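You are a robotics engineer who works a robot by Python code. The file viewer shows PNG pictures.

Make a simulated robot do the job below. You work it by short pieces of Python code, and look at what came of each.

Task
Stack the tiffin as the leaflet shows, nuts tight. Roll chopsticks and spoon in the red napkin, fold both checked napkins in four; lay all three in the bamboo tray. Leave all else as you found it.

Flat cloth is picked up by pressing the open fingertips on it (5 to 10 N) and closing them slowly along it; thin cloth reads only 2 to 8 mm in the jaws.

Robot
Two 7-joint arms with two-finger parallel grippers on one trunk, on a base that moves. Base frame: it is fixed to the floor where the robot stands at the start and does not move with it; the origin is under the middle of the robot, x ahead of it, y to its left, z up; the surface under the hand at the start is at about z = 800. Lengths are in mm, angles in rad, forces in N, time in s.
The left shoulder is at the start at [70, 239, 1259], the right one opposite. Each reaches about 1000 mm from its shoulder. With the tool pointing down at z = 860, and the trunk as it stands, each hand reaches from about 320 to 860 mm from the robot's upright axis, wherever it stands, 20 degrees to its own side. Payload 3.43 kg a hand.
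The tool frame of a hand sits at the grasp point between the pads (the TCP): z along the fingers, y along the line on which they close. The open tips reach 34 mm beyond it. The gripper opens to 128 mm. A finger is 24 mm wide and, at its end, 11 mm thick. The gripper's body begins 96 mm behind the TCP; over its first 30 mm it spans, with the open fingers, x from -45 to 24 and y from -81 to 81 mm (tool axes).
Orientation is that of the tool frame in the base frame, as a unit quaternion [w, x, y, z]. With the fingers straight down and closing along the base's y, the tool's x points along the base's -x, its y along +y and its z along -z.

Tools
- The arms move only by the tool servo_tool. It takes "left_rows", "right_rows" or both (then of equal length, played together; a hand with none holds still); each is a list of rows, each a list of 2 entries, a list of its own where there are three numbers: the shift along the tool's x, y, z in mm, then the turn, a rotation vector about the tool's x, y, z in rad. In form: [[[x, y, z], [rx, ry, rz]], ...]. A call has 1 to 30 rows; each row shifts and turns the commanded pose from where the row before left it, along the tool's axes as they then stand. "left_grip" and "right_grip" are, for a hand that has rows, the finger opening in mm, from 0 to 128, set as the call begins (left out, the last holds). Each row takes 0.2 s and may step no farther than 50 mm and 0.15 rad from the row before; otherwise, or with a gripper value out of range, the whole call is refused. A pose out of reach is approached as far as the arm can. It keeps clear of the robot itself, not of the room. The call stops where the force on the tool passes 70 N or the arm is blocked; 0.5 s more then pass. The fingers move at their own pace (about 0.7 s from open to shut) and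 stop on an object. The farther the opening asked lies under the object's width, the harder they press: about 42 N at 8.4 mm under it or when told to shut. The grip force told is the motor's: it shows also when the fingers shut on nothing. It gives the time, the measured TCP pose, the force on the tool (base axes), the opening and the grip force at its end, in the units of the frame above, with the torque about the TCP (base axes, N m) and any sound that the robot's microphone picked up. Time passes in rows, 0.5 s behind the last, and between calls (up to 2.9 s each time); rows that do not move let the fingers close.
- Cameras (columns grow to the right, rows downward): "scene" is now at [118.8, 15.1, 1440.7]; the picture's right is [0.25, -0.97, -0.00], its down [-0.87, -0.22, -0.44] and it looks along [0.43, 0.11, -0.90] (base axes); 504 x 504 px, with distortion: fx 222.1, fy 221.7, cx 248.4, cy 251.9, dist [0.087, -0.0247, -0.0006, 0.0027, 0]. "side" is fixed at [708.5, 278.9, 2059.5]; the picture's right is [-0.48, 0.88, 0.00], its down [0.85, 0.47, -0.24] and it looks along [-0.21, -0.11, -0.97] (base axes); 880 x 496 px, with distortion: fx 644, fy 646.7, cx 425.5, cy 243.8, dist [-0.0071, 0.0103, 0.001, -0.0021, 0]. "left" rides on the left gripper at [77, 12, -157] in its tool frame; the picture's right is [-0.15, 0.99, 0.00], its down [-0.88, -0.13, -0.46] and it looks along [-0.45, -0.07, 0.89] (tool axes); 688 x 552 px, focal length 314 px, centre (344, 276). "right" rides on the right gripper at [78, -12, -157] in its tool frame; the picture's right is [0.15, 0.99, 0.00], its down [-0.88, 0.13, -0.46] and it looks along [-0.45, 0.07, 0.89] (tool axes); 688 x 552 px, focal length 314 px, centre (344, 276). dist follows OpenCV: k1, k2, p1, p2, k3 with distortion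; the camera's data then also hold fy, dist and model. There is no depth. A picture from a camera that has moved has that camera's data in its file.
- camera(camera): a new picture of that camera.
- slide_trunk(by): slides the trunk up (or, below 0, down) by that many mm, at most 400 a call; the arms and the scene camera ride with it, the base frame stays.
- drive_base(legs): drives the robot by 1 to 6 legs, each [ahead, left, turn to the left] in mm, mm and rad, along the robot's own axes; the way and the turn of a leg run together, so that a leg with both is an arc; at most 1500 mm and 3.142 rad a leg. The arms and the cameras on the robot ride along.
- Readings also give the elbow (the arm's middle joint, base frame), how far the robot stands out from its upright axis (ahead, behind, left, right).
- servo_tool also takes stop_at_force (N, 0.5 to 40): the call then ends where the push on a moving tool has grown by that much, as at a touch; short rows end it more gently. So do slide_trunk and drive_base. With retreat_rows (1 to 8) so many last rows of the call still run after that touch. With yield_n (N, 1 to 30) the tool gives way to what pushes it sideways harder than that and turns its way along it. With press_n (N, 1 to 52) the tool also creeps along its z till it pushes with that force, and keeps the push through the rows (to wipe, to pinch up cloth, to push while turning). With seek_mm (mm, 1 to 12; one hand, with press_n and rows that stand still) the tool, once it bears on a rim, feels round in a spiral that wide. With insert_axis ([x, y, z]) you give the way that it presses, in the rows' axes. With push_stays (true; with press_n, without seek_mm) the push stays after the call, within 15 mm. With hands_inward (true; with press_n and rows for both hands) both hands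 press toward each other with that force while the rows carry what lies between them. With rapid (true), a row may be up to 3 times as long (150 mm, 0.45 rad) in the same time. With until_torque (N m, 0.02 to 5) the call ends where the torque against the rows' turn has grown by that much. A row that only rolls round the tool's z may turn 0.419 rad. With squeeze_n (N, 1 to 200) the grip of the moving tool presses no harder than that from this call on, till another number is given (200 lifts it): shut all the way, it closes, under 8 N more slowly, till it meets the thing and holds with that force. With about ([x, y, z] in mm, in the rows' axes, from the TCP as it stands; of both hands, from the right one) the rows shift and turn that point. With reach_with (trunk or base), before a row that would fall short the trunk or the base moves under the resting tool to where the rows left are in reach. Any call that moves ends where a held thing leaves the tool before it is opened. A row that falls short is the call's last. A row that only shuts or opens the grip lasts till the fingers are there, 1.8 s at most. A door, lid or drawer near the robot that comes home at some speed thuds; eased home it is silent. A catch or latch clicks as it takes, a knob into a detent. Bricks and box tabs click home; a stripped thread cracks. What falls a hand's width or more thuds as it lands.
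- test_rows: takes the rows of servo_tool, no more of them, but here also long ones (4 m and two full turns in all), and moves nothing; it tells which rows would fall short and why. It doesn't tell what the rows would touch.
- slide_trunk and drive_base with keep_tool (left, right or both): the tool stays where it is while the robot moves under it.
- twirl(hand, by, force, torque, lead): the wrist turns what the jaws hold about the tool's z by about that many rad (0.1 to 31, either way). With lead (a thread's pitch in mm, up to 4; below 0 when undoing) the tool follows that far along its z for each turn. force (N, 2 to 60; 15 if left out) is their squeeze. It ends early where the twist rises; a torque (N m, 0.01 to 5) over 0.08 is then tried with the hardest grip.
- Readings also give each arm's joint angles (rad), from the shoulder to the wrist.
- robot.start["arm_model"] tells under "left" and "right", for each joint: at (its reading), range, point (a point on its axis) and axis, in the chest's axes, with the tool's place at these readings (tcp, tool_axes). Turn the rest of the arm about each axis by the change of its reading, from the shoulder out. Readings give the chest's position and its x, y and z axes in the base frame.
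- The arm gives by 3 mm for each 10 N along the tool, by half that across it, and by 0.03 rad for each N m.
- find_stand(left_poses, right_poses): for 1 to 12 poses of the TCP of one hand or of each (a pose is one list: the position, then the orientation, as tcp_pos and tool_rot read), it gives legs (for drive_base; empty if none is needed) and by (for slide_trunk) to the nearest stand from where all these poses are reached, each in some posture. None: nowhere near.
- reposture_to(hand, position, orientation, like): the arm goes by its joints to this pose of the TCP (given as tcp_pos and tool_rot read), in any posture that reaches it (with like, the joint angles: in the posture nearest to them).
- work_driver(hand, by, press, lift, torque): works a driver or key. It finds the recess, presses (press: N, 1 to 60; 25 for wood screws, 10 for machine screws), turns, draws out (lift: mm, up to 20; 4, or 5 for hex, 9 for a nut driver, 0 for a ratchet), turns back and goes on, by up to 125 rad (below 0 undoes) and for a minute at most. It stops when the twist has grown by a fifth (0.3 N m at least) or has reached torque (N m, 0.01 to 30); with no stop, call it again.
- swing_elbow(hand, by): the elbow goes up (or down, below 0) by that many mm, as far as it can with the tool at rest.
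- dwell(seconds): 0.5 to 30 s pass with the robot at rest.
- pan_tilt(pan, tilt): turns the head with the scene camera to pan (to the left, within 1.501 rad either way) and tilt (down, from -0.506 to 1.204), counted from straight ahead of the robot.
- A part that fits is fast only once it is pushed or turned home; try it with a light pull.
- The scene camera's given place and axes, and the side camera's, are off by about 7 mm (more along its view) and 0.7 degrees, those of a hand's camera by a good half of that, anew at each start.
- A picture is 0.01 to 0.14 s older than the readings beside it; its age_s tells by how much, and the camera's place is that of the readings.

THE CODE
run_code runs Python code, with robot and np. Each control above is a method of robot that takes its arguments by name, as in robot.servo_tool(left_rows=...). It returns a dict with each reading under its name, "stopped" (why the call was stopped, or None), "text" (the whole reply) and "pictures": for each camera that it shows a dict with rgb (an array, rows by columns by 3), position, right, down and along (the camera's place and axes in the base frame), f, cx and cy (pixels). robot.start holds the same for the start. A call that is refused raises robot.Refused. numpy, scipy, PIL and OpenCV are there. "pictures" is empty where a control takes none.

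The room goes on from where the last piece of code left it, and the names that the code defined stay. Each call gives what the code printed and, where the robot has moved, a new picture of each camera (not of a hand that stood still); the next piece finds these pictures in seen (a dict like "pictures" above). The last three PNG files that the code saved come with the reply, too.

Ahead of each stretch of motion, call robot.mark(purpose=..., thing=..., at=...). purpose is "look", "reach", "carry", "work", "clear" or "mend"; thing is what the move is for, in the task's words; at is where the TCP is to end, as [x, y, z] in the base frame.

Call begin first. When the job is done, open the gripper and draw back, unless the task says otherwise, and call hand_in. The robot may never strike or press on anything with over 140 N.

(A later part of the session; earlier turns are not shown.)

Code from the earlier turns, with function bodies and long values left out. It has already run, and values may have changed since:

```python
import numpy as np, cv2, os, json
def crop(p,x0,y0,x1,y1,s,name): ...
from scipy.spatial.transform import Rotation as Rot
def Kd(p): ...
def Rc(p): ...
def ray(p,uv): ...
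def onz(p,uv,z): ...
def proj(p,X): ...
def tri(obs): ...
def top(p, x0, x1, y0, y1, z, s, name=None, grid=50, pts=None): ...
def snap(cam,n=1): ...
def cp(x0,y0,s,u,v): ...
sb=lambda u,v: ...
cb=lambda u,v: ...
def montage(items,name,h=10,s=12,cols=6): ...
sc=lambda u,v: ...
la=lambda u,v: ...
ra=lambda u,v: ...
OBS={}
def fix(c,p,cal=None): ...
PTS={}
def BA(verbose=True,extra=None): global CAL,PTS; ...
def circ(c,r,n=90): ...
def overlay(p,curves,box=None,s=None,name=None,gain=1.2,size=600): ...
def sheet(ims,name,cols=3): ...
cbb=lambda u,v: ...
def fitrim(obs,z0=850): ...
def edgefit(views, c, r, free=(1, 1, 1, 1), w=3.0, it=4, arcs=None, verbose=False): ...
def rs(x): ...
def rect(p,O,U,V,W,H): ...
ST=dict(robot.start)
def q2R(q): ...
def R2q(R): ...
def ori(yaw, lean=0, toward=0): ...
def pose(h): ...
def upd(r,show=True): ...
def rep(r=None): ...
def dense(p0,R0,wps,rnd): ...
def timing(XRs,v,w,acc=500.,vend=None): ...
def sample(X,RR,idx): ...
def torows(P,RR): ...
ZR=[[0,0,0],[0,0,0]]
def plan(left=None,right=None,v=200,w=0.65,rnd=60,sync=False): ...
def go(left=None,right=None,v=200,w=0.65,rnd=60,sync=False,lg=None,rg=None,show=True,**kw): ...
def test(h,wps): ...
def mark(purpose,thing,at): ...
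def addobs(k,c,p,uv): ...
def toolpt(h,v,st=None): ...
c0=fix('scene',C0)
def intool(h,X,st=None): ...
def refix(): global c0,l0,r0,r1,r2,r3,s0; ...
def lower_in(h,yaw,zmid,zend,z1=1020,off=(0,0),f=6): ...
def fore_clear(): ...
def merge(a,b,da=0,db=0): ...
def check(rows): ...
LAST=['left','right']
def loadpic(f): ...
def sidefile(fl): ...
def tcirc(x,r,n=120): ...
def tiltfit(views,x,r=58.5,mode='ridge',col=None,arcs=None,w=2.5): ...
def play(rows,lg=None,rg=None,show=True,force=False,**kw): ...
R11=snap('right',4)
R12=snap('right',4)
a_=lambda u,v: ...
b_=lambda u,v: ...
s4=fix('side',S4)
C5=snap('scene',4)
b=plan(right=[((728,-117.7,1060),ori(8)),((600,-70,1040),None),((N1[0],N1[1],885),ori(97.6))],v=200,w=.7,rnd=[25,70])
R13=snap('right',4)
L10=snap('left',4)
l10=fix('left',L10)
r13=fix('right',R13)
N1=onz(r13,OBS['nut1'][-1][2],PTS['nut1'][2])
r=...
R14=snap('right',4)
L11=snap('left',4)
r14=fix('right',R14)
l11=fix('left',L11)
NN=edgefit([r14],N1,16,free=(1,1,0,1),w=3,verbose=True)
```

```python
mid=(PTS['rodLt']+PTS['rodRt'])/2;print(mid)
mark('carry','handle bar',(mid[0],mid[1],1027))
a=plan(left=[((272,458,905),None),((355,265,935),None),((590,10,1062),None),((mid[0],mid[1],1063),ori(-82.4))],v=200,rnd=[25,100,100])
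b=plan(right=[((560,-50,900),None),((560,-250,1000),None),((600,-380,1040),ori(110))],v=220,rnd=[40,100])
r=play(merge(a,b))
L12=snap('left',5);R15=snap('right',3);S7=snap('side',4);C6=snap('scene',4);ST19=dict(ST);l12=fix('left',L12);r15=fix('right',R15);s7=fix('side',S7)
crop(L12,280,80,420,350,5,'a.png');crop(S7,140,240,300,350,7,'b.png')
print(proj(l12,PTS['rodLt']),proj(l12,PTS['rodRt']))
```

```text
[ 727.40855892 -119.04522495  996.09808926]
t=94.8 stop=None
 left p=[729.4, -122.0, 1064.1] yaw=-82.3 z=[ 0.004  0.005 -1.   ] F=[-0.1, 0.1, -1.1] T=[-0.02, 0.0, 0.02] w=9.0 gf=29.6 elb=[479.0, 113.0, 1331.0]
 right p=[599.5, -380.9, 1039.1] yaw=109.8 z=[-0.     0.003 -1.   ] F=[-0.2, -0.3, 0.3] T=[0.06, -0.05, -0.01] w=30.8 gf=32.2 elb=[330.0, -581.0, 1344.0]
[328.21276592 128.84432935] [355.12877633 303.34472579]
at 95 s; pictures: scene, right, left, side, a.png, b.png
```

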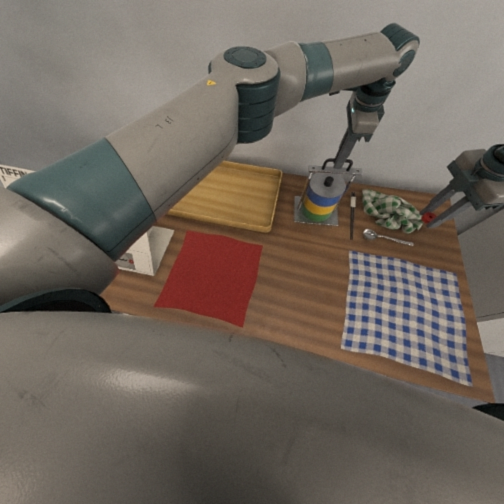

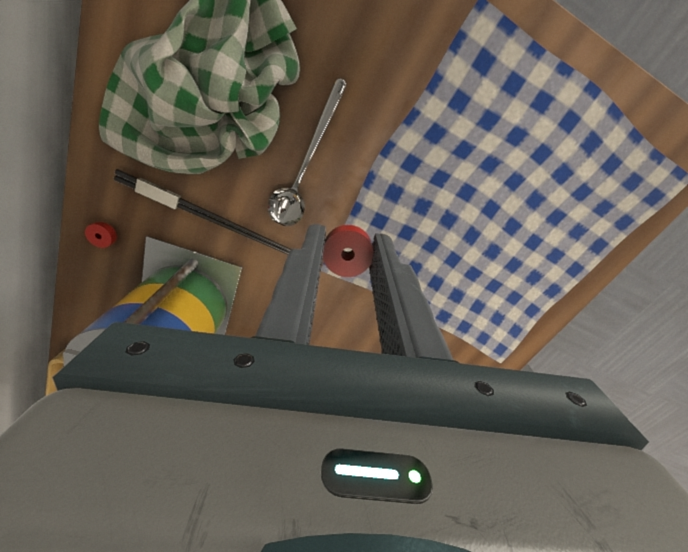

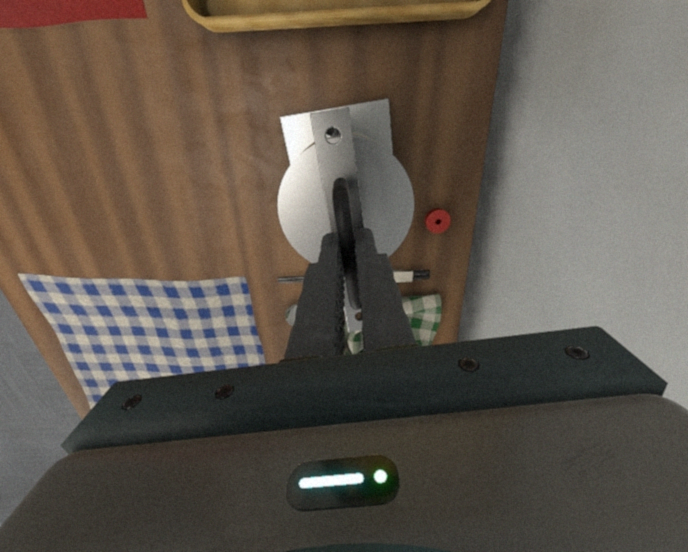

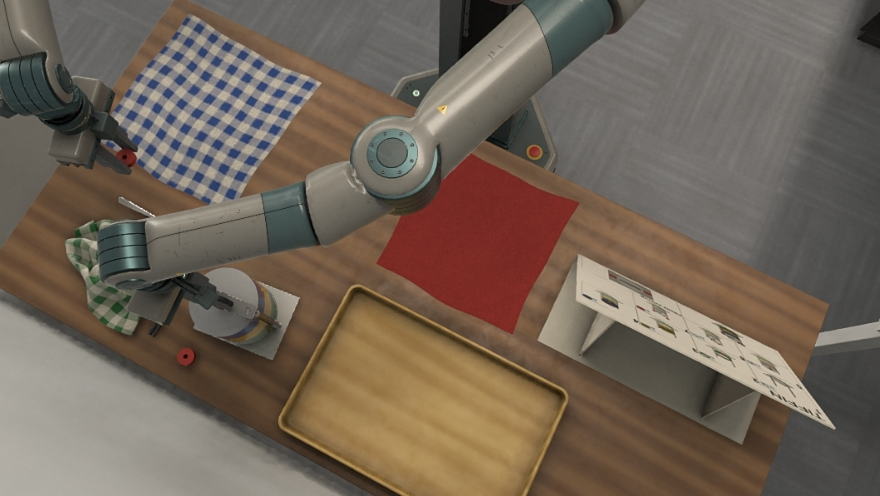

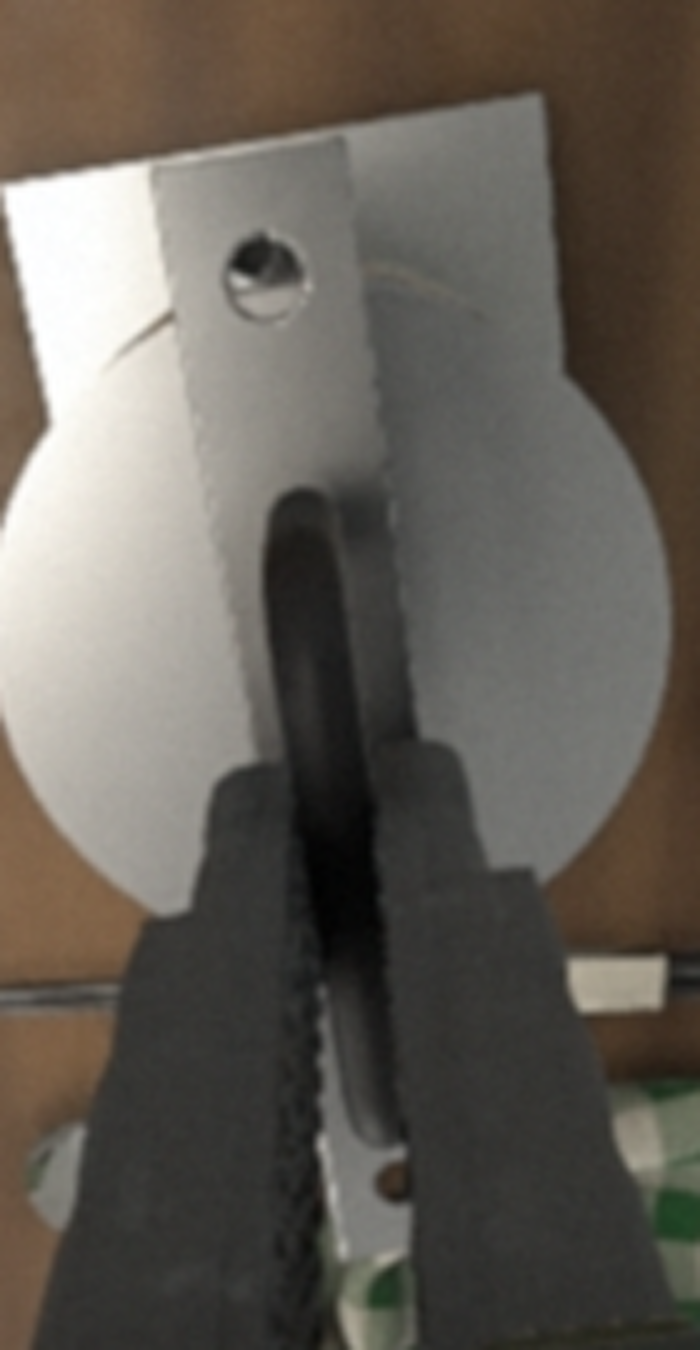

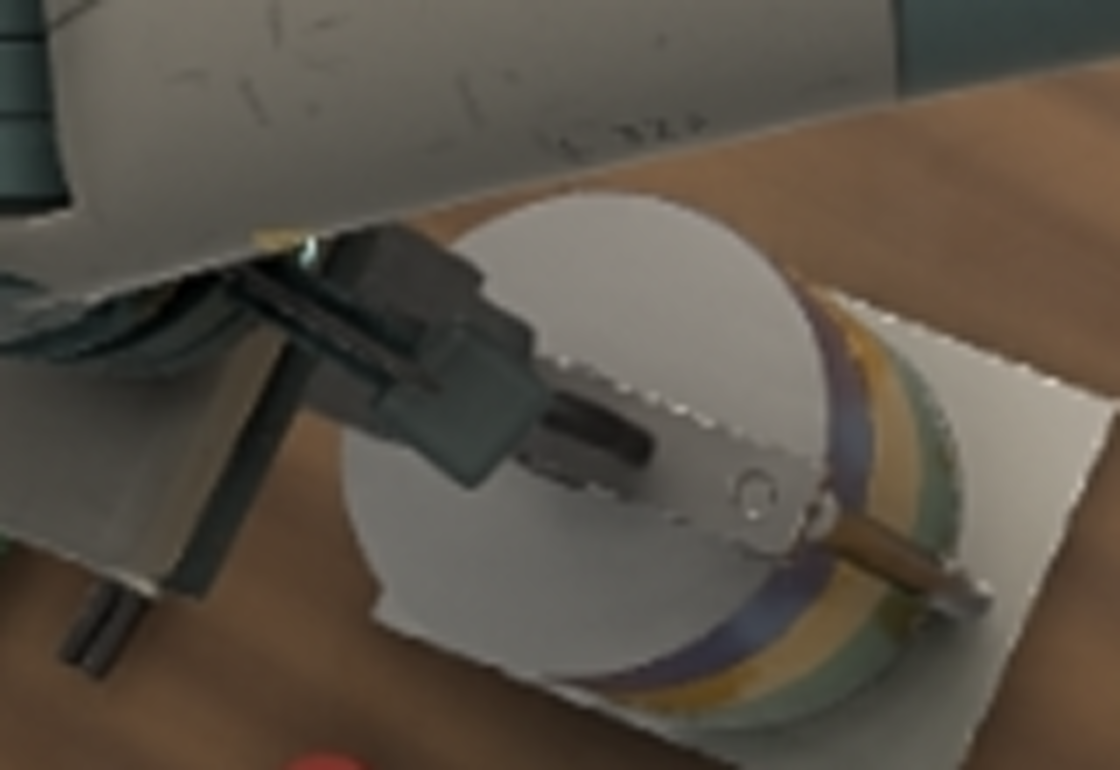

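```python
def intool_px(h,p,uv,zt,st=None):
    st=st or ST;R=q2R(st[h+'_tool_rot']).inv();o=R.apply(p['position']-np.array(st[h+'_tcp_pos']));d=R.apply(ray(p,uv)[0])
    return o+d*(zt-o[2])/d[2]
e=lambda u,v:cp(280,80,5,u,v)
hn=intool_px('left',l12,e(265,277),51.5);hf=intool_px('left',l12,e(397,1181),51.5);print(hn,hf,np.linalg.norm(hn-hf))
print(toolpt('left',hn),toolpt('left',hf),PTS['rodLt'],PTS['rodRt'])
print('side sees near hole',onz(s7,cp(140,240,7,753,492),toolpt('left',hn)[2]))
Lq=edgefit([l12],[728.5,-118.5,949.2],60,free=(1,1,0,0),w=3,verbose=True,arcs=[[(320,50),(140,220)]]);print(Lq)
montage([(k,L12,proj(l12,PTS[k])) for k in('c2','c3','nut2','rodLt')],'a.png',h=12,s=14,cols=4)
```

```text
[67.50544041  1.20664497 51.5       ] [-66.99125402   0.33747218  51.5       ] 134.4995028775106
[ 721.74953241  -54.70999675 1012.87289501] [ 738.91835628 -188.10812872 1012.33796551] [718.4661587  -51.8452448  995.79232292] [ 736.35095915 -186.2452051   996.40385561]
side sees near hole [ 720.4745479   -54.03232996 1012.87289501]
57 0.17
[ 729.2275383  -118.91619547  949.2          60.        ]
at 95 s; pictures: a.png
```

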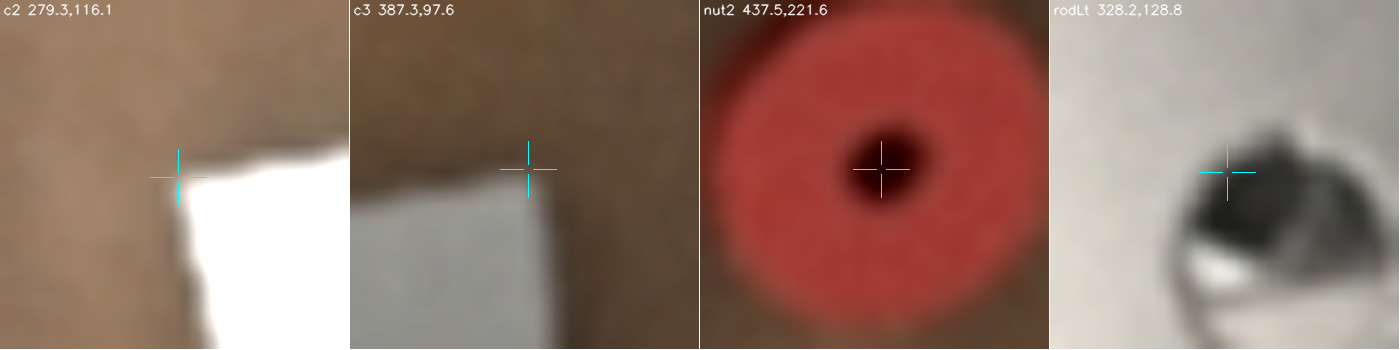

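```python
r=go(left=[((727.1,-119.8,1058),ori(-82.05)),((727.1,-119.8,1022),ori(-82.05))],v=14,rnd=2,stop_at_force=5)
L13=snap('left',4);ST20=dict(ST);l13=fix('left',L13);crop(L13,280,80,420,350,5,'a.png')
```

```text
t=98.5 stop=stopped in row 16 (left hand): the force on the tool changed by as much as was asked; the commanded pose now lies on the row's line, as far along as the tool got
 left p=[727.0, -120.0, 1030.0] yaw=-82.1 z=[-0.001 -0.002 -1.   ] F=[-0.1, 0.3, -0.7] T=[-0.06, -0.04, 0.01] w=9.0 gf=29.1 elb=[477.0, 113.0, 1310.0]
at 99 s; pictures: scene, left, side, a.png
```

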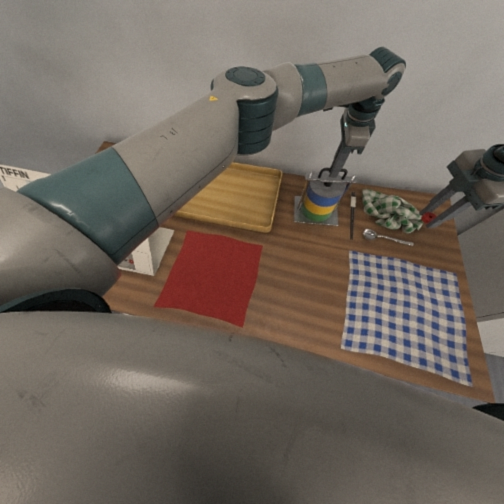

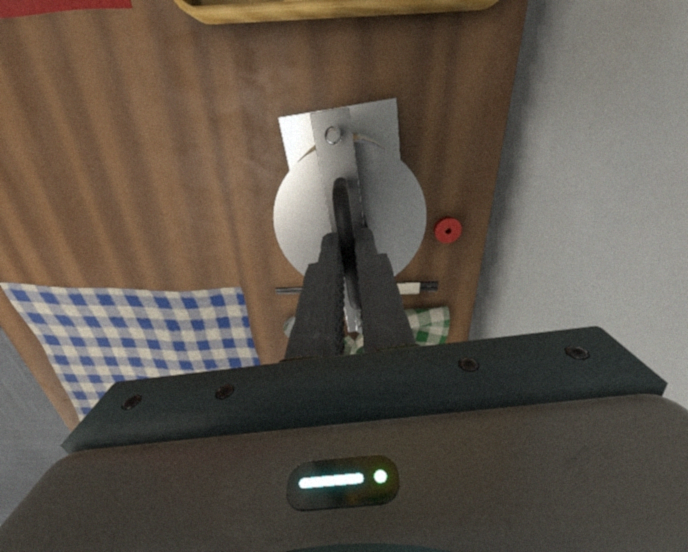

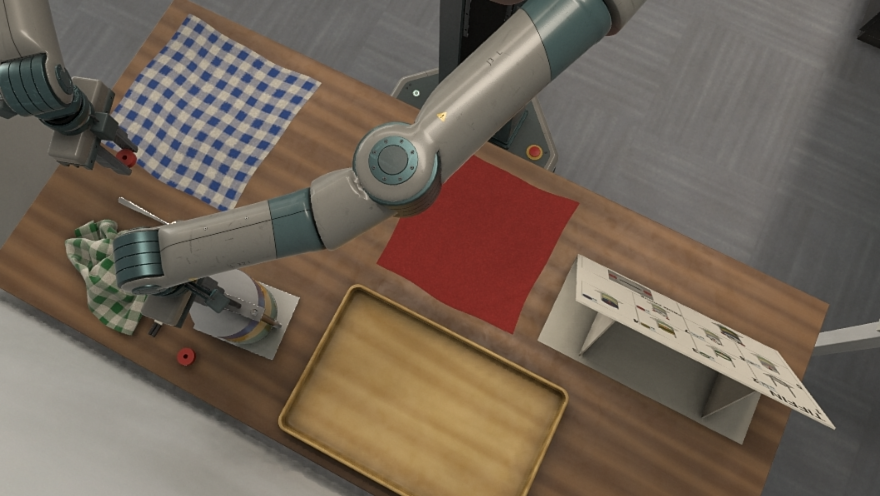

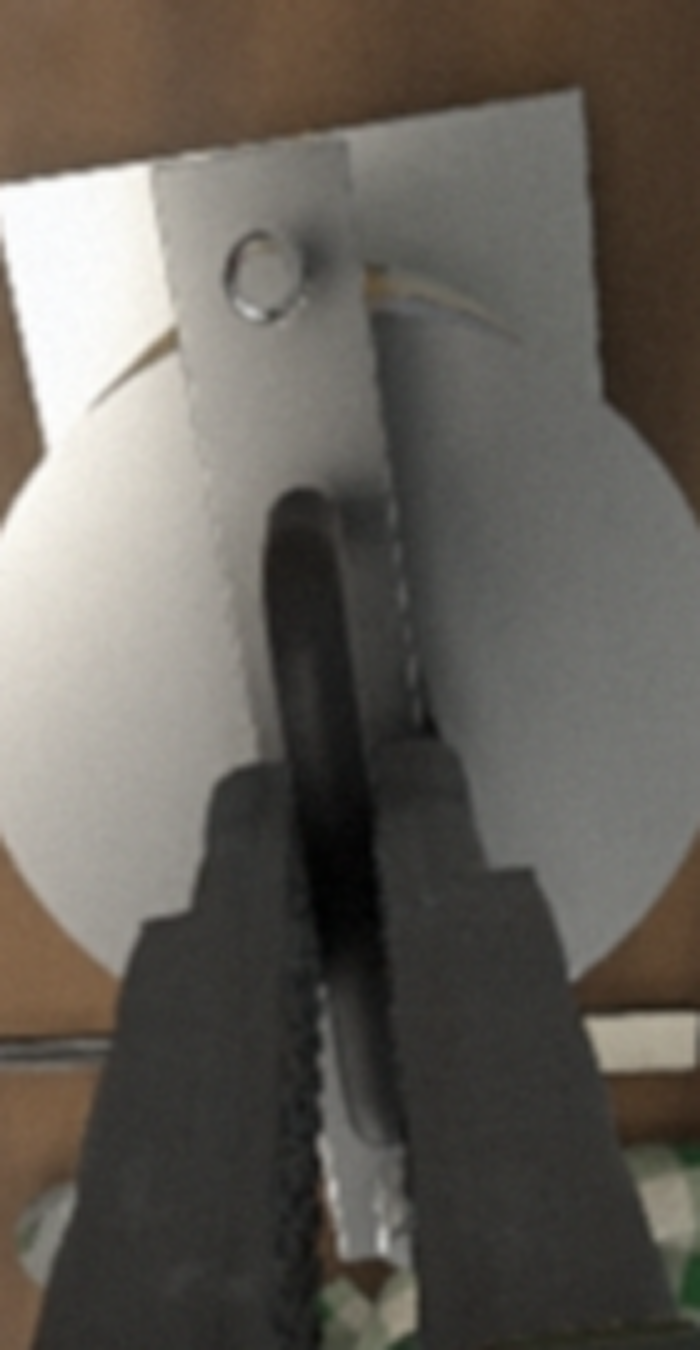

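```python
CMD={}
def meas(h): return np.array(ST[h+'_tcp_pos'],float),q2R(ST[h+'_tool_rot'])
def pose(h): return CMD[h] if h in CMD else meas(h)
def _play(rows,lg=None,rg=None,show=True,**kw):
    global LAST
    LAST=list(rows);n=len(next(iter(rows.values())));k=int(np.ceil(n/30));m=int(np.ceil(n/k))
    for i in range(0,n,m):
        a={h+'_rows':r[i:i+m] for h,r in rows.items()}
        if lg is not None and 'left' in rows:a['left_grip']=lg
        if rg is not None and 'right' in rows:a['right_grip']=rg
        old={h:pose(h) for h in rows}
        r=robot.servo_tool(**a,**kw);upd(r,False)
        odd=bool(r['stopped']) or 'out of reach' in r['text'] or any(q in kw for q in('press_n','yield_n','about','reach_with'))
        for h in rows:
            p,R=old[h]
            for d,w in a[h+'_rows']: p=p+R.apply(d);R=R*Rot.from_rotvec(w)
            pm,Rm=meas(h);e=(R.inv()*Rm).as_rotvec()
            if odd or np.linalg.norm(pm-p)>8: CMD[h]=(pm,R*Rot.from_rotvec(e*(.3 if np.linalg.norm(e)<.012 and not odd else 1 if np.linalg.norm(e)>.012 else .5)))
            else: CMD[h]=(p+.45*(pm-p),R*Rot.from_rotvec(.3*e))
        if r['stopped'] or 'out of reach' in r['text']:break
    if show:rep(r)
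    return r
def other(r,hands=('left','right')):
    global LAST
    LAST=list(hands)
    for h in hands: CMD.pop(h,None)
    return upd(r)
NN=edgefit([r15],toolpt('right',[0,-1.3,21.7],ST19),16,free=(1,1,0,1),w=3,verbose=True);nt=intool('right',NN[:3],ST19);print(NN,nt)
RL=PTS['rodLt'].copy();RR_=PTS['rodRt'].copy()
mark('clear','handle bar',(520,280,1030))
a=plan(left=[((727,-120,1085),ori(-82)),((640,90,1075),None),((520,280,1030),ori(-40))],v=220,rnd=[25,100]);a['left']=[ZR]+a['left']
r=play(a,lg=40)
YN=140
off=ori(YN).apply([nt[0],nt[1],0])
mark('carry','nut',(RL[0],RL[1],1028))
r=go(right=[((650,-150,1075),None),((RL[0]-off[0],RL[1]-off[1],1070),ori(YN)),((RL[0]-off[0],RL[1]-off[1],1043),ori(YN))],v=180,rnd=[80,14])
R16=snap('right',4);ST21=dict(ST);r16=fix('right',R16)
NN=edgefit([r16],toolpt('right',nt),16,free=(1,1,0,1),w=3,verbose=True);print(NN,intool('right',NN[:3]),RL)
overlay(r16,[circ(NN[:3],NN[3],40),circ(RL,3,12),circ(RR_,3,12),circ(RR_-[0,0,19],4,12),circ([728.9,-118.3,949.2],60)],box=(220,80,480,340),s=5,name='a.png',gain=1.1)
```

```text
108 0.14
[ 600.62563313 -380.25401361 1017.40071878   15.90052001] [-0.16623961 -1.2673208  21.70044737]
t=102.9 stop=None
 left p=[518.1, 282.2, 1029.1] yaw=-39.8 z=[ 0.001 -0.004 -1.   ] F=[0.0, -0.3, -0.1] T=[0.04, 0.01, 0.01] w=40.0 gf=0.1 elb=[340.0, 570.0, 1318.0]
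t=106.2 stop=None
 right p=[718.3, -51.6, 1043.7] yaw=140.0 z=[ 0.003  0.001 -1.   ] F=[-0.3, 0.0, 0.4] T=[-0.01, -0.07, 0.01] w=30.8 gf=32.1 elb=[493.0, -308.0, 1327.0]
83 0.16
[ 719.46877631  -50.96869    1022.00268824   16.00476192] [ 0.4639051  -1.17915974 21.70097469] [718.4661587  -51.8452448  995.79232292]
at 106 s; pictures: scene, right, left, side, a.png
```

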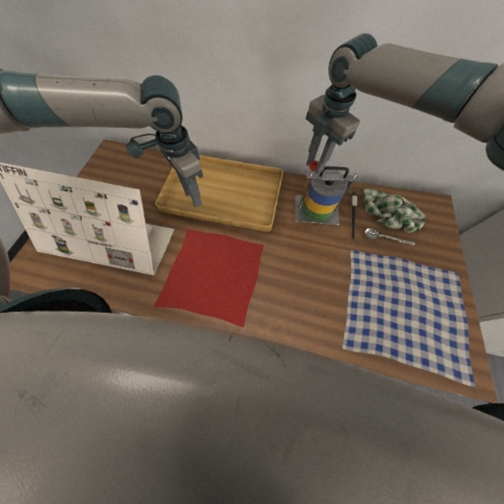

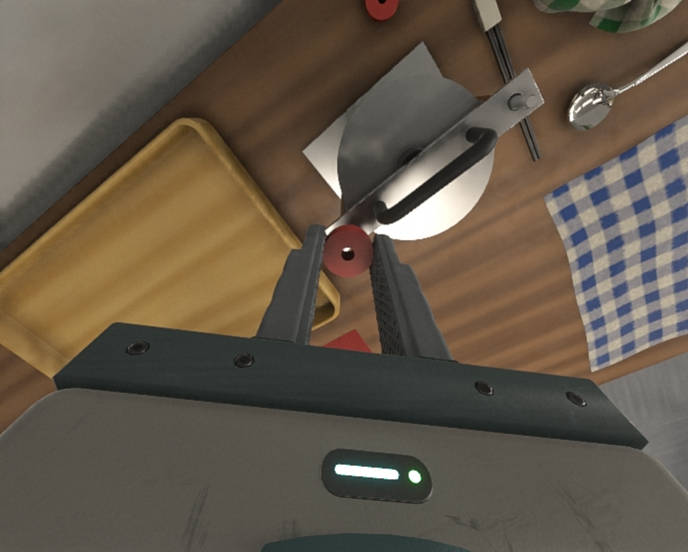

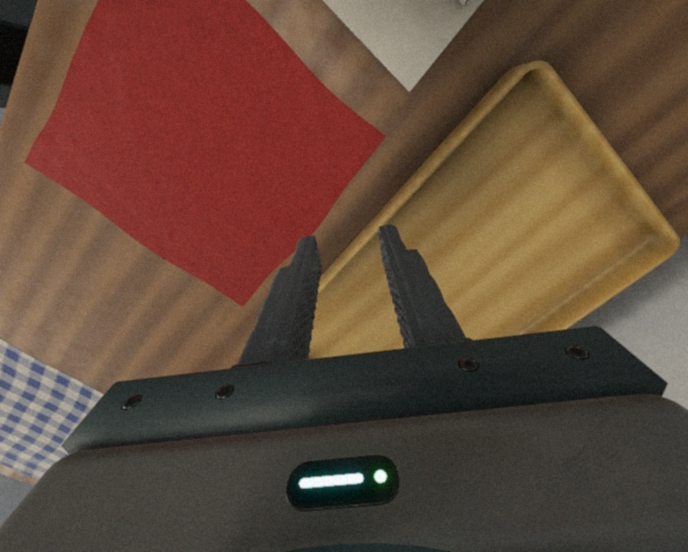

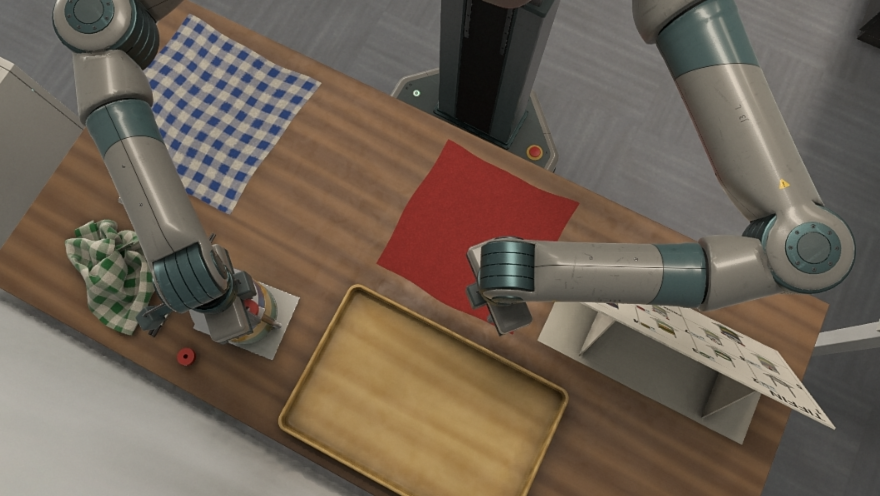

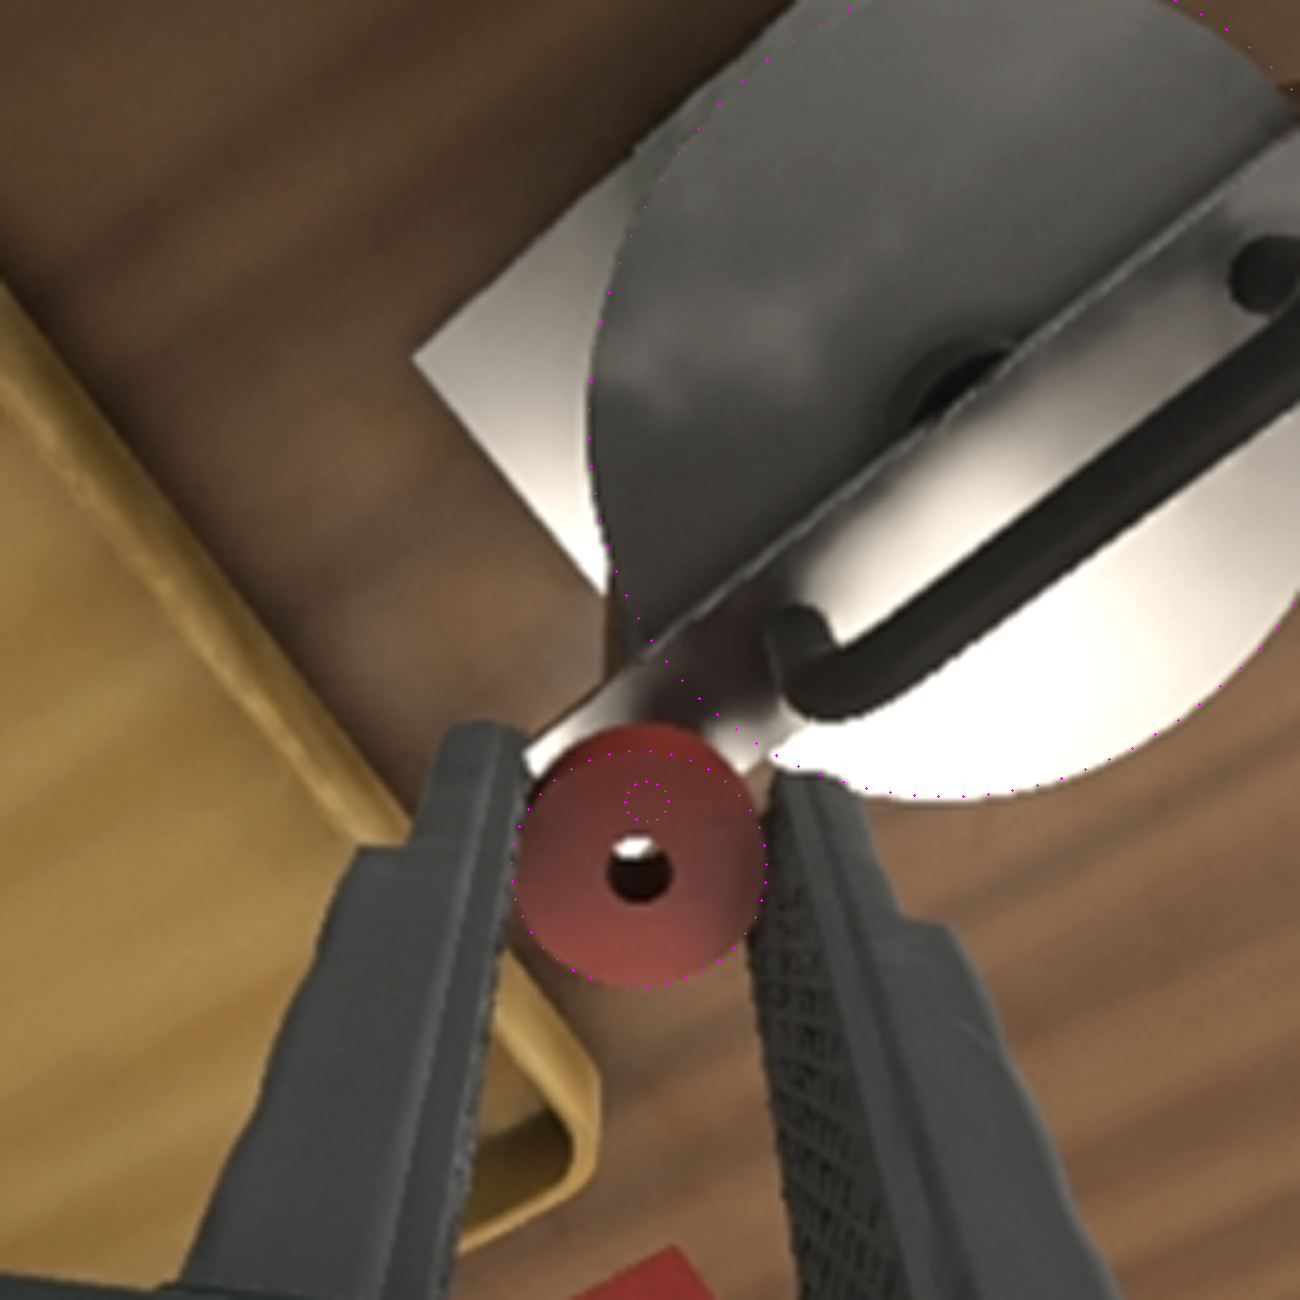

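```python
montage([(k,R16,proj(r16,PTS[k])) for k in('c3','nut2','rodRt')],'a.png',h=16,s=14,cols=3)
Lq=edgefit([r16],[728.9,-118.3,949.2],60,free=(1,1,0,0),w=3,verbose=True);print(Lq)
print(onz(r16,(347.4,254.1),1022))
```

```text
79 0.16
[ 728.78152928 -117.25895349  949.2          60.        ]
[ 719.44800524  -51.01604973 1022.        ]
at 106 s; pictures: a.png
```

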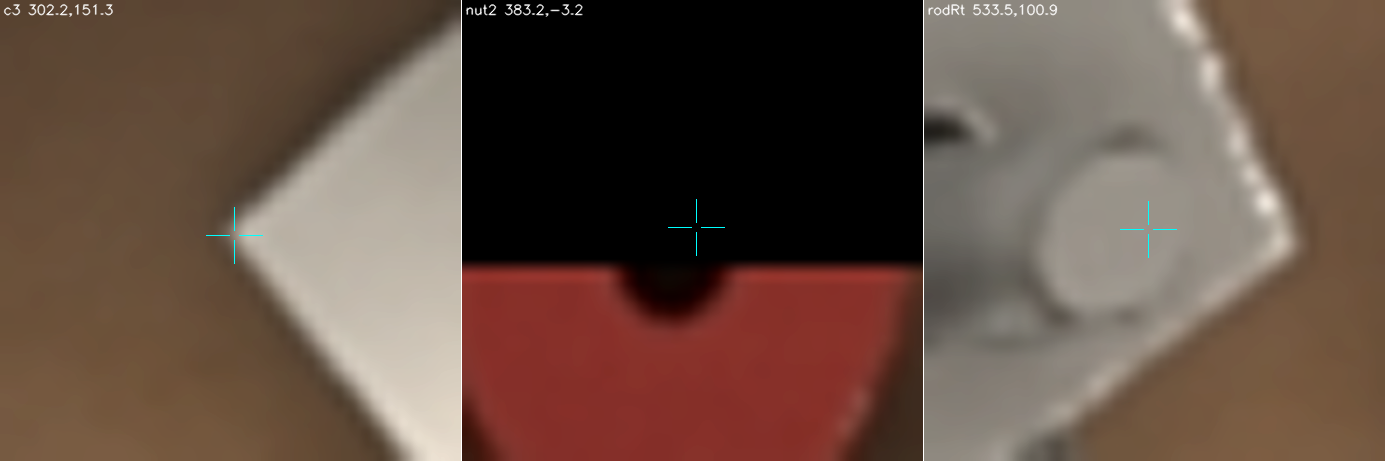

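```python
print('rodR here',onz(r16,(530.9,101.3),996.2),'c3',onz(r16,(301.7,151.2),PTS['c3'][2]),PTS['c3'])
addobs('rodRt','right',R16,(530.9,101.3));addobs('c3','right',R16,(301.7,151.2));addobs('nut2','right',R16,(381.3,-0.4))
addobs('nut2','left',L12,(437.8,221.6));addobs('c2','left',L12,(279.8,116.0));addobs('c3','left',L12,(387.8,97.7))
BA(verbose=['nut2','rodLt','rodRt','c3']);refix();r16=fix('right',R16);r12=fix('right',R12)
Lq=edgefit([r16],[728.9,-118.3,949.2],60,free=(1,1,0,0),w=3);Lp=edgefit([r12],[728.9,-118.3,949.2],60,free=(1,1,0,0),w=3,arcs=[[(50,310)]]);print(Lq,Lp)
NN=edgefit([r16],toolpt('right',nt),16,free=(1,1,0,1),w=3);print(NN,intool('right',NN[:3]),onz(r16,(530.9,101.3),996.2))
```

```text
rodR here [ 736.8864052  -184.99628048  996.2       ] c3 [780.47930884 -26.06998679 804.40932171] [780.02374392 -26.51029197 804.40932171]
side [-2.3  2.6  3.9] [ 0.3  -0.25  0.09]
scene [ 1.4 -1.3  6.6] [-0.14  0.42  0.12]
left [-2.1  0.4 -2.5] [-0.1  -0.07  0.01]
right [-2.8  1.3 -2.4] [-0.25  0.06 -0.2 ]
nut2 [ 852.7 -171.6  815.1] si[0.6 0.1] le[-0.1  0.2] sc[0.  0.1] ri[ 0.5 -0.7] le[-0.3 -0.5]
rodRt [ 736.5 -186.1  995.8] sc[0.1 0.1] si[0.2 0.2] ri[ 0.3 -0.2] ri[0.3 0.2] ri[ 0.7 -0.2]
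rodLt [718.5 -51.6 996.2] sc[ 0.2 -0.2] ri[-0.5 -0. ] si[-0.4 -0.1] ri[-0.5 -1.3] le[-0.3 -2.3] ri[-0.4  0.7] ri[0.1 0.3]
c3 [780.3 -26.3 803.4] si[-0.1  0.2] ri[-0.3  0.3] le[ 0.1 -0.4] ri[0.2 0.2] le[-0.2 -0. ]
[ 728.62194785 -117.59277982  949.2          60.        ] [ 728.82732512 -118.07148923  949.2          60.        ]
[ 719.3339552   -51.12745519 1022.00268824   16.03947012] [ 0.46262709 -0.97087821 21.70043942] [ 736.72421372 -185.47556105  996.2       ]
at 106 s; pictures: none, as the robot has not moved
```

```python
CMD.pop('right',None)
r=go(right=[((717.6,-51.6,1039),ori(YN)),((717.6,-51.6,1016),ori(YN))],v=10,rnd=2,stop_at_force=4)
R17=snap('right',3);crop(R17,290,190,420,310,8,'a.png')
```

```text
t=109.4 stop=stopped in row 14 (right hand): the force on the tool changed by as much as was asked; the commanded pose now lies on the row's line, as far along as the tool got
 right p=[717.6, -51.3, 1019.8] yaw=139.9 z=[-0.004 -0.001 -1.   ] F=[1.3, 1.4, 1.0] T=[0.12, -0.1, 0.01] w=30.8 gf=31.8 elb=[492.0, -304.0, 1312.0]
at 109 s; pictures: scene, right, side, a.png
```

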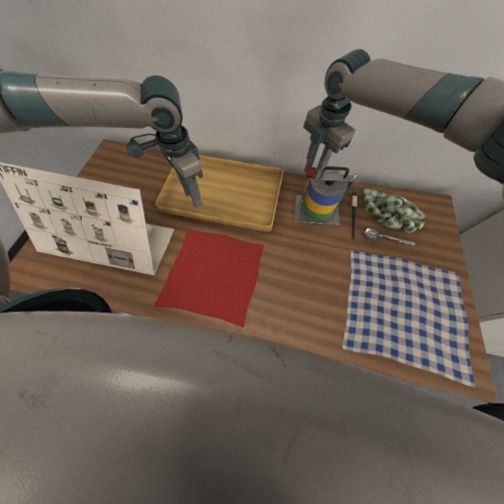

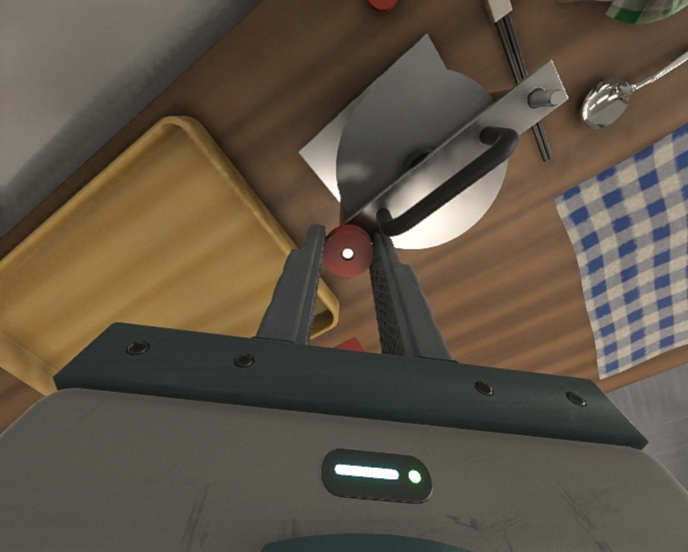

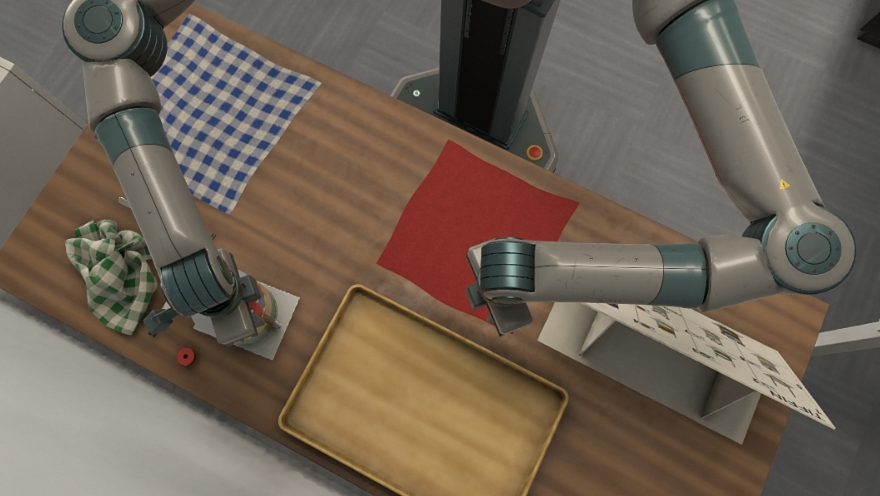

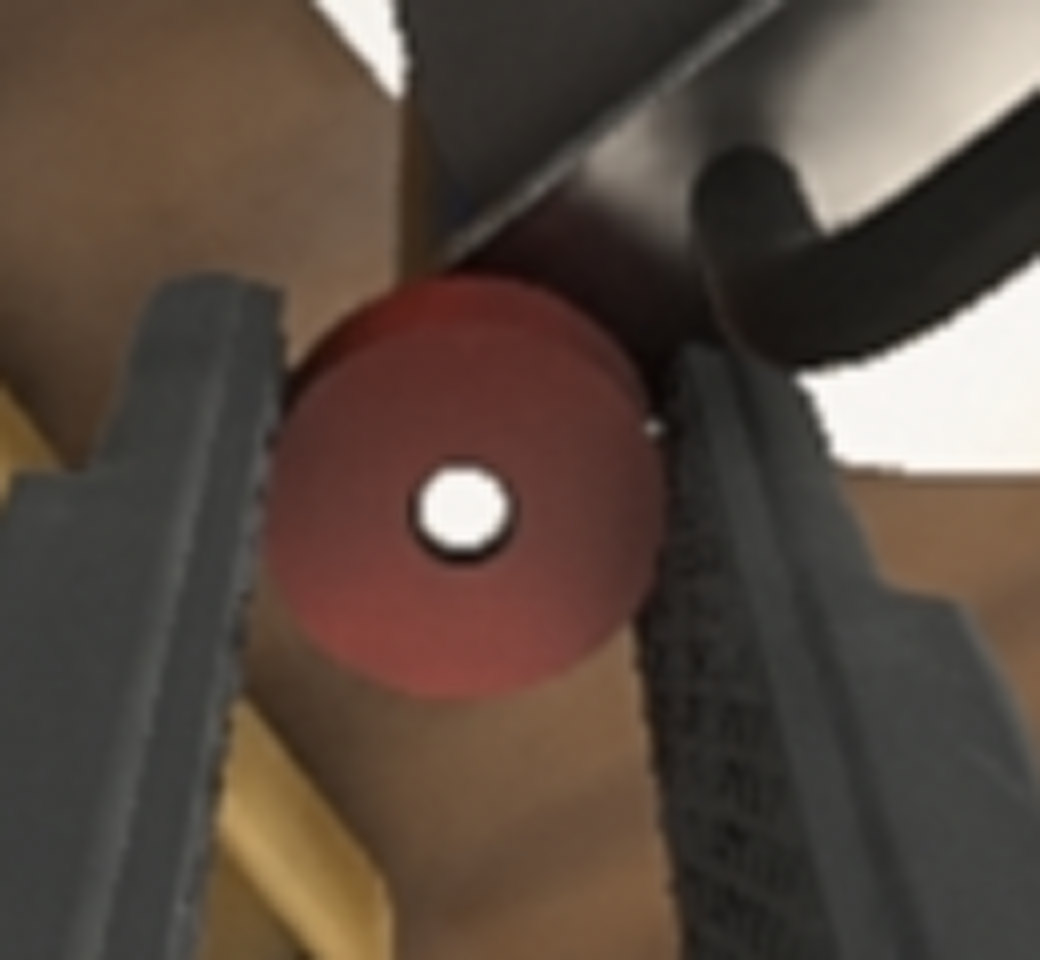

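```python
def turnrows(ang,about=(0,0),dz=0,step=.38):
    n=int(np.ceil(abs(ang)/step));a=ang/n;c=np.array([about[0],about[1],0.])
    d=c-Rot.from_rotvec([0,0,a]).apply(c)
    return [[[round(d[0],3),round(d[1],3),round(dz/n,3)],[0,0,a]] for i in range(n)]
mark('work','nut',(717.6,-51.3,1014))
try:
    r=play({'right':turnrows(np.radians(85),step=.14)+[ZR,ZR]},press_n=3,until_torque=0.3)
except robot.Refused as ex: print(ex)
print(r['text'])
```

```text
t=112.3 stop=None
 right p=[717.2, -51.5, 1019.6] yaw=54.8 z=[-0.004  0.003 -1.   ] F=[1.7, 0.7, 2.7] T=[0.17, 0.04, 0.03] w=30.8 gf=31.8 elb=[490.0, -306.0, 1296.0]
clock: 112.3
left_tcp_pos: [518.3, 284.8, 1028.4]
left_tool_rot: [0.002, 0.34, 0.94, -0.003]
left_ft_force: [-0.3, 0.3, -0.3]
left_mean force: [-0.3, 0.11, -0.21]
left_ft_torque: [-0.07, -0.04, 0.02]
left_grip_width: 40.0
left_grasp_force: 0.0
left_joint angles: [1.405, 0.958, -1.627, 2.066, 1.393, -1.443, 0.428]
left_elbow: [339.0, 571.0, 1314.0]
right_tcp_pos: [717.2, -51.5, 1019.6]
right_tool_rot: [-0.001, -0.46, 0.888, 0.002]
right_ft_force: [1.7, 0.7, 2.7]
right_mean force: [1.45, 0.94, 2.15]
right_ft_torque: [0.17, 0.04, 0.03]
right_grip_width: 30.8
right_grasp_force: 31.8
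right_joint angles: [1.417, 0.23, -1.578, 1.168, 1.452, -1.47, -0.014]
right_elbow: [490.0, -306.0, 1296.0]
right joints allow a turn about the tool's z of: [2.967, -2.967]
trunk travel left (down, up): [-841.0, 99.0]
robot x, y, heading: [-1.6, 0.6, 0.0]
stands out: [780.0, 300.0, 640.0, 380.0]
chest position: [6.1, 1.9, 1360.4]
chest axes: [[1.0, 0.0, -0.0045], [-0.0001, 1.0, -0.0014], [0.0045, 0.0014, 1.0]]
head pan, tilt: [0.248, 1.108]
at 112 s; pictures: scene, right, side
```

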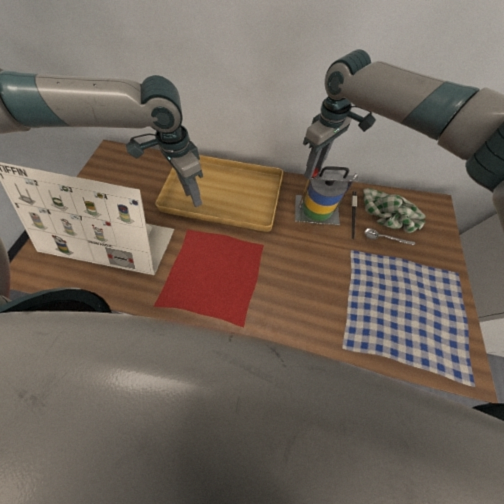

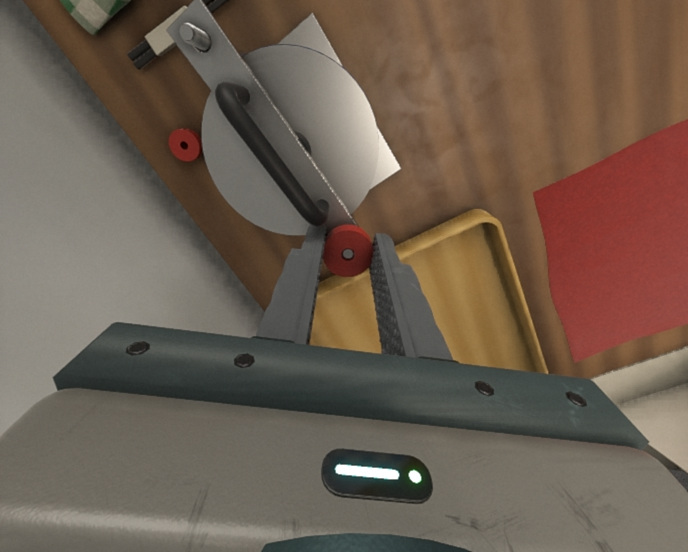

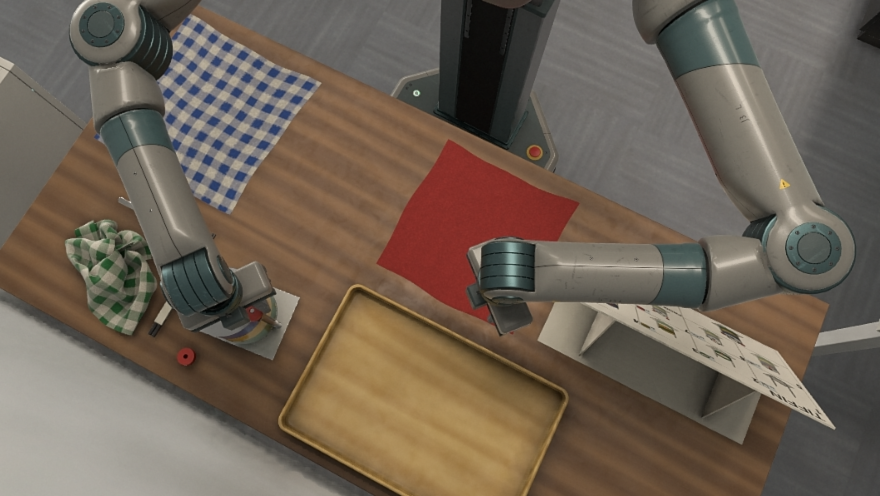

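```python
def stroke(xy,z,y0=140,y1=55,dz=.3,tq=.15):
    # open, swing back, shut, turn
    p,R=pose('right');n=4
    Rs=[R]+[Rot.from_rotvec((ori(y0)*R.inv()).as_rotvec()*k/n)*R for k in range(1,n+1)]
    d=np.array([xy[0],xy[1],z])-p
    # tilt and place are put right in the first row, the others only roll
    yaw0=np.degrees(np.arctan2(-R.as_matrix()[0,1],R.as_matrix()[1,1]))
    first=torows(np.array([p,p+d]),Rot.concatenate([R,ori(yaw0)]))
    rows=first+turnrows(-np.radians(y0-yaw0),step=.4)
    r=play({'right':[ZR]+rows if False else rows},rg=39,show=False,force=True)
    if r['stopped']: rep(r);return r
    Fb=r['right_ft_force']
    r=play({'right':[ZR]+turnrows(np.radians(y0-y1),dz=dz,step=.15)},rg=15,squeeze_n=35,until_torque=tq,show=False,force=True)
    R=q2R(r['right_tool_rot']).as_matrix()
    print('t=%.0f'%r['clock'],r['right_tcp_pos'],'yaw %.0f'%np.degrees(np.arctan2(-R[0,1],R[1,1])),'Fopen',Fb,'F',r['right_ft_force'],'Tz',r['right_ft_torque'][2],'w',r['right_grip_width'],r['stopped'])
    return r
z=1019.6
for i in range(3):
    r=stroke((717.7,-51.3),z);z-=.3
    if r['stopped']:break
R18=snap('right',3);crop(R18,290,190,420,310,8,'a.png')
```

```text
t=117 [716.8, -52.1, 1018.6] yaw 55 Fopen [0.2, -0.4, 0.3] F [-3.0, -3.3, 0.3] Tz 0.02 w 30.5 None
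t=122 [716.7, -51.9, 1018.6] yaw 55 Fopen [0.4, -0.4, 0.3] F [-3.4, -3.1, 0.3] Tz 0.02 w 30.2 None
t=128 [717.0, -51.7, 1018.9] yaw 55 Fopen [-0.1, 0.2, 0.5] F [-4.3, -2.2, 0.1] Tz 0.02 w 30.0 None
at 128 s; pictures: scene, side, a.png
```

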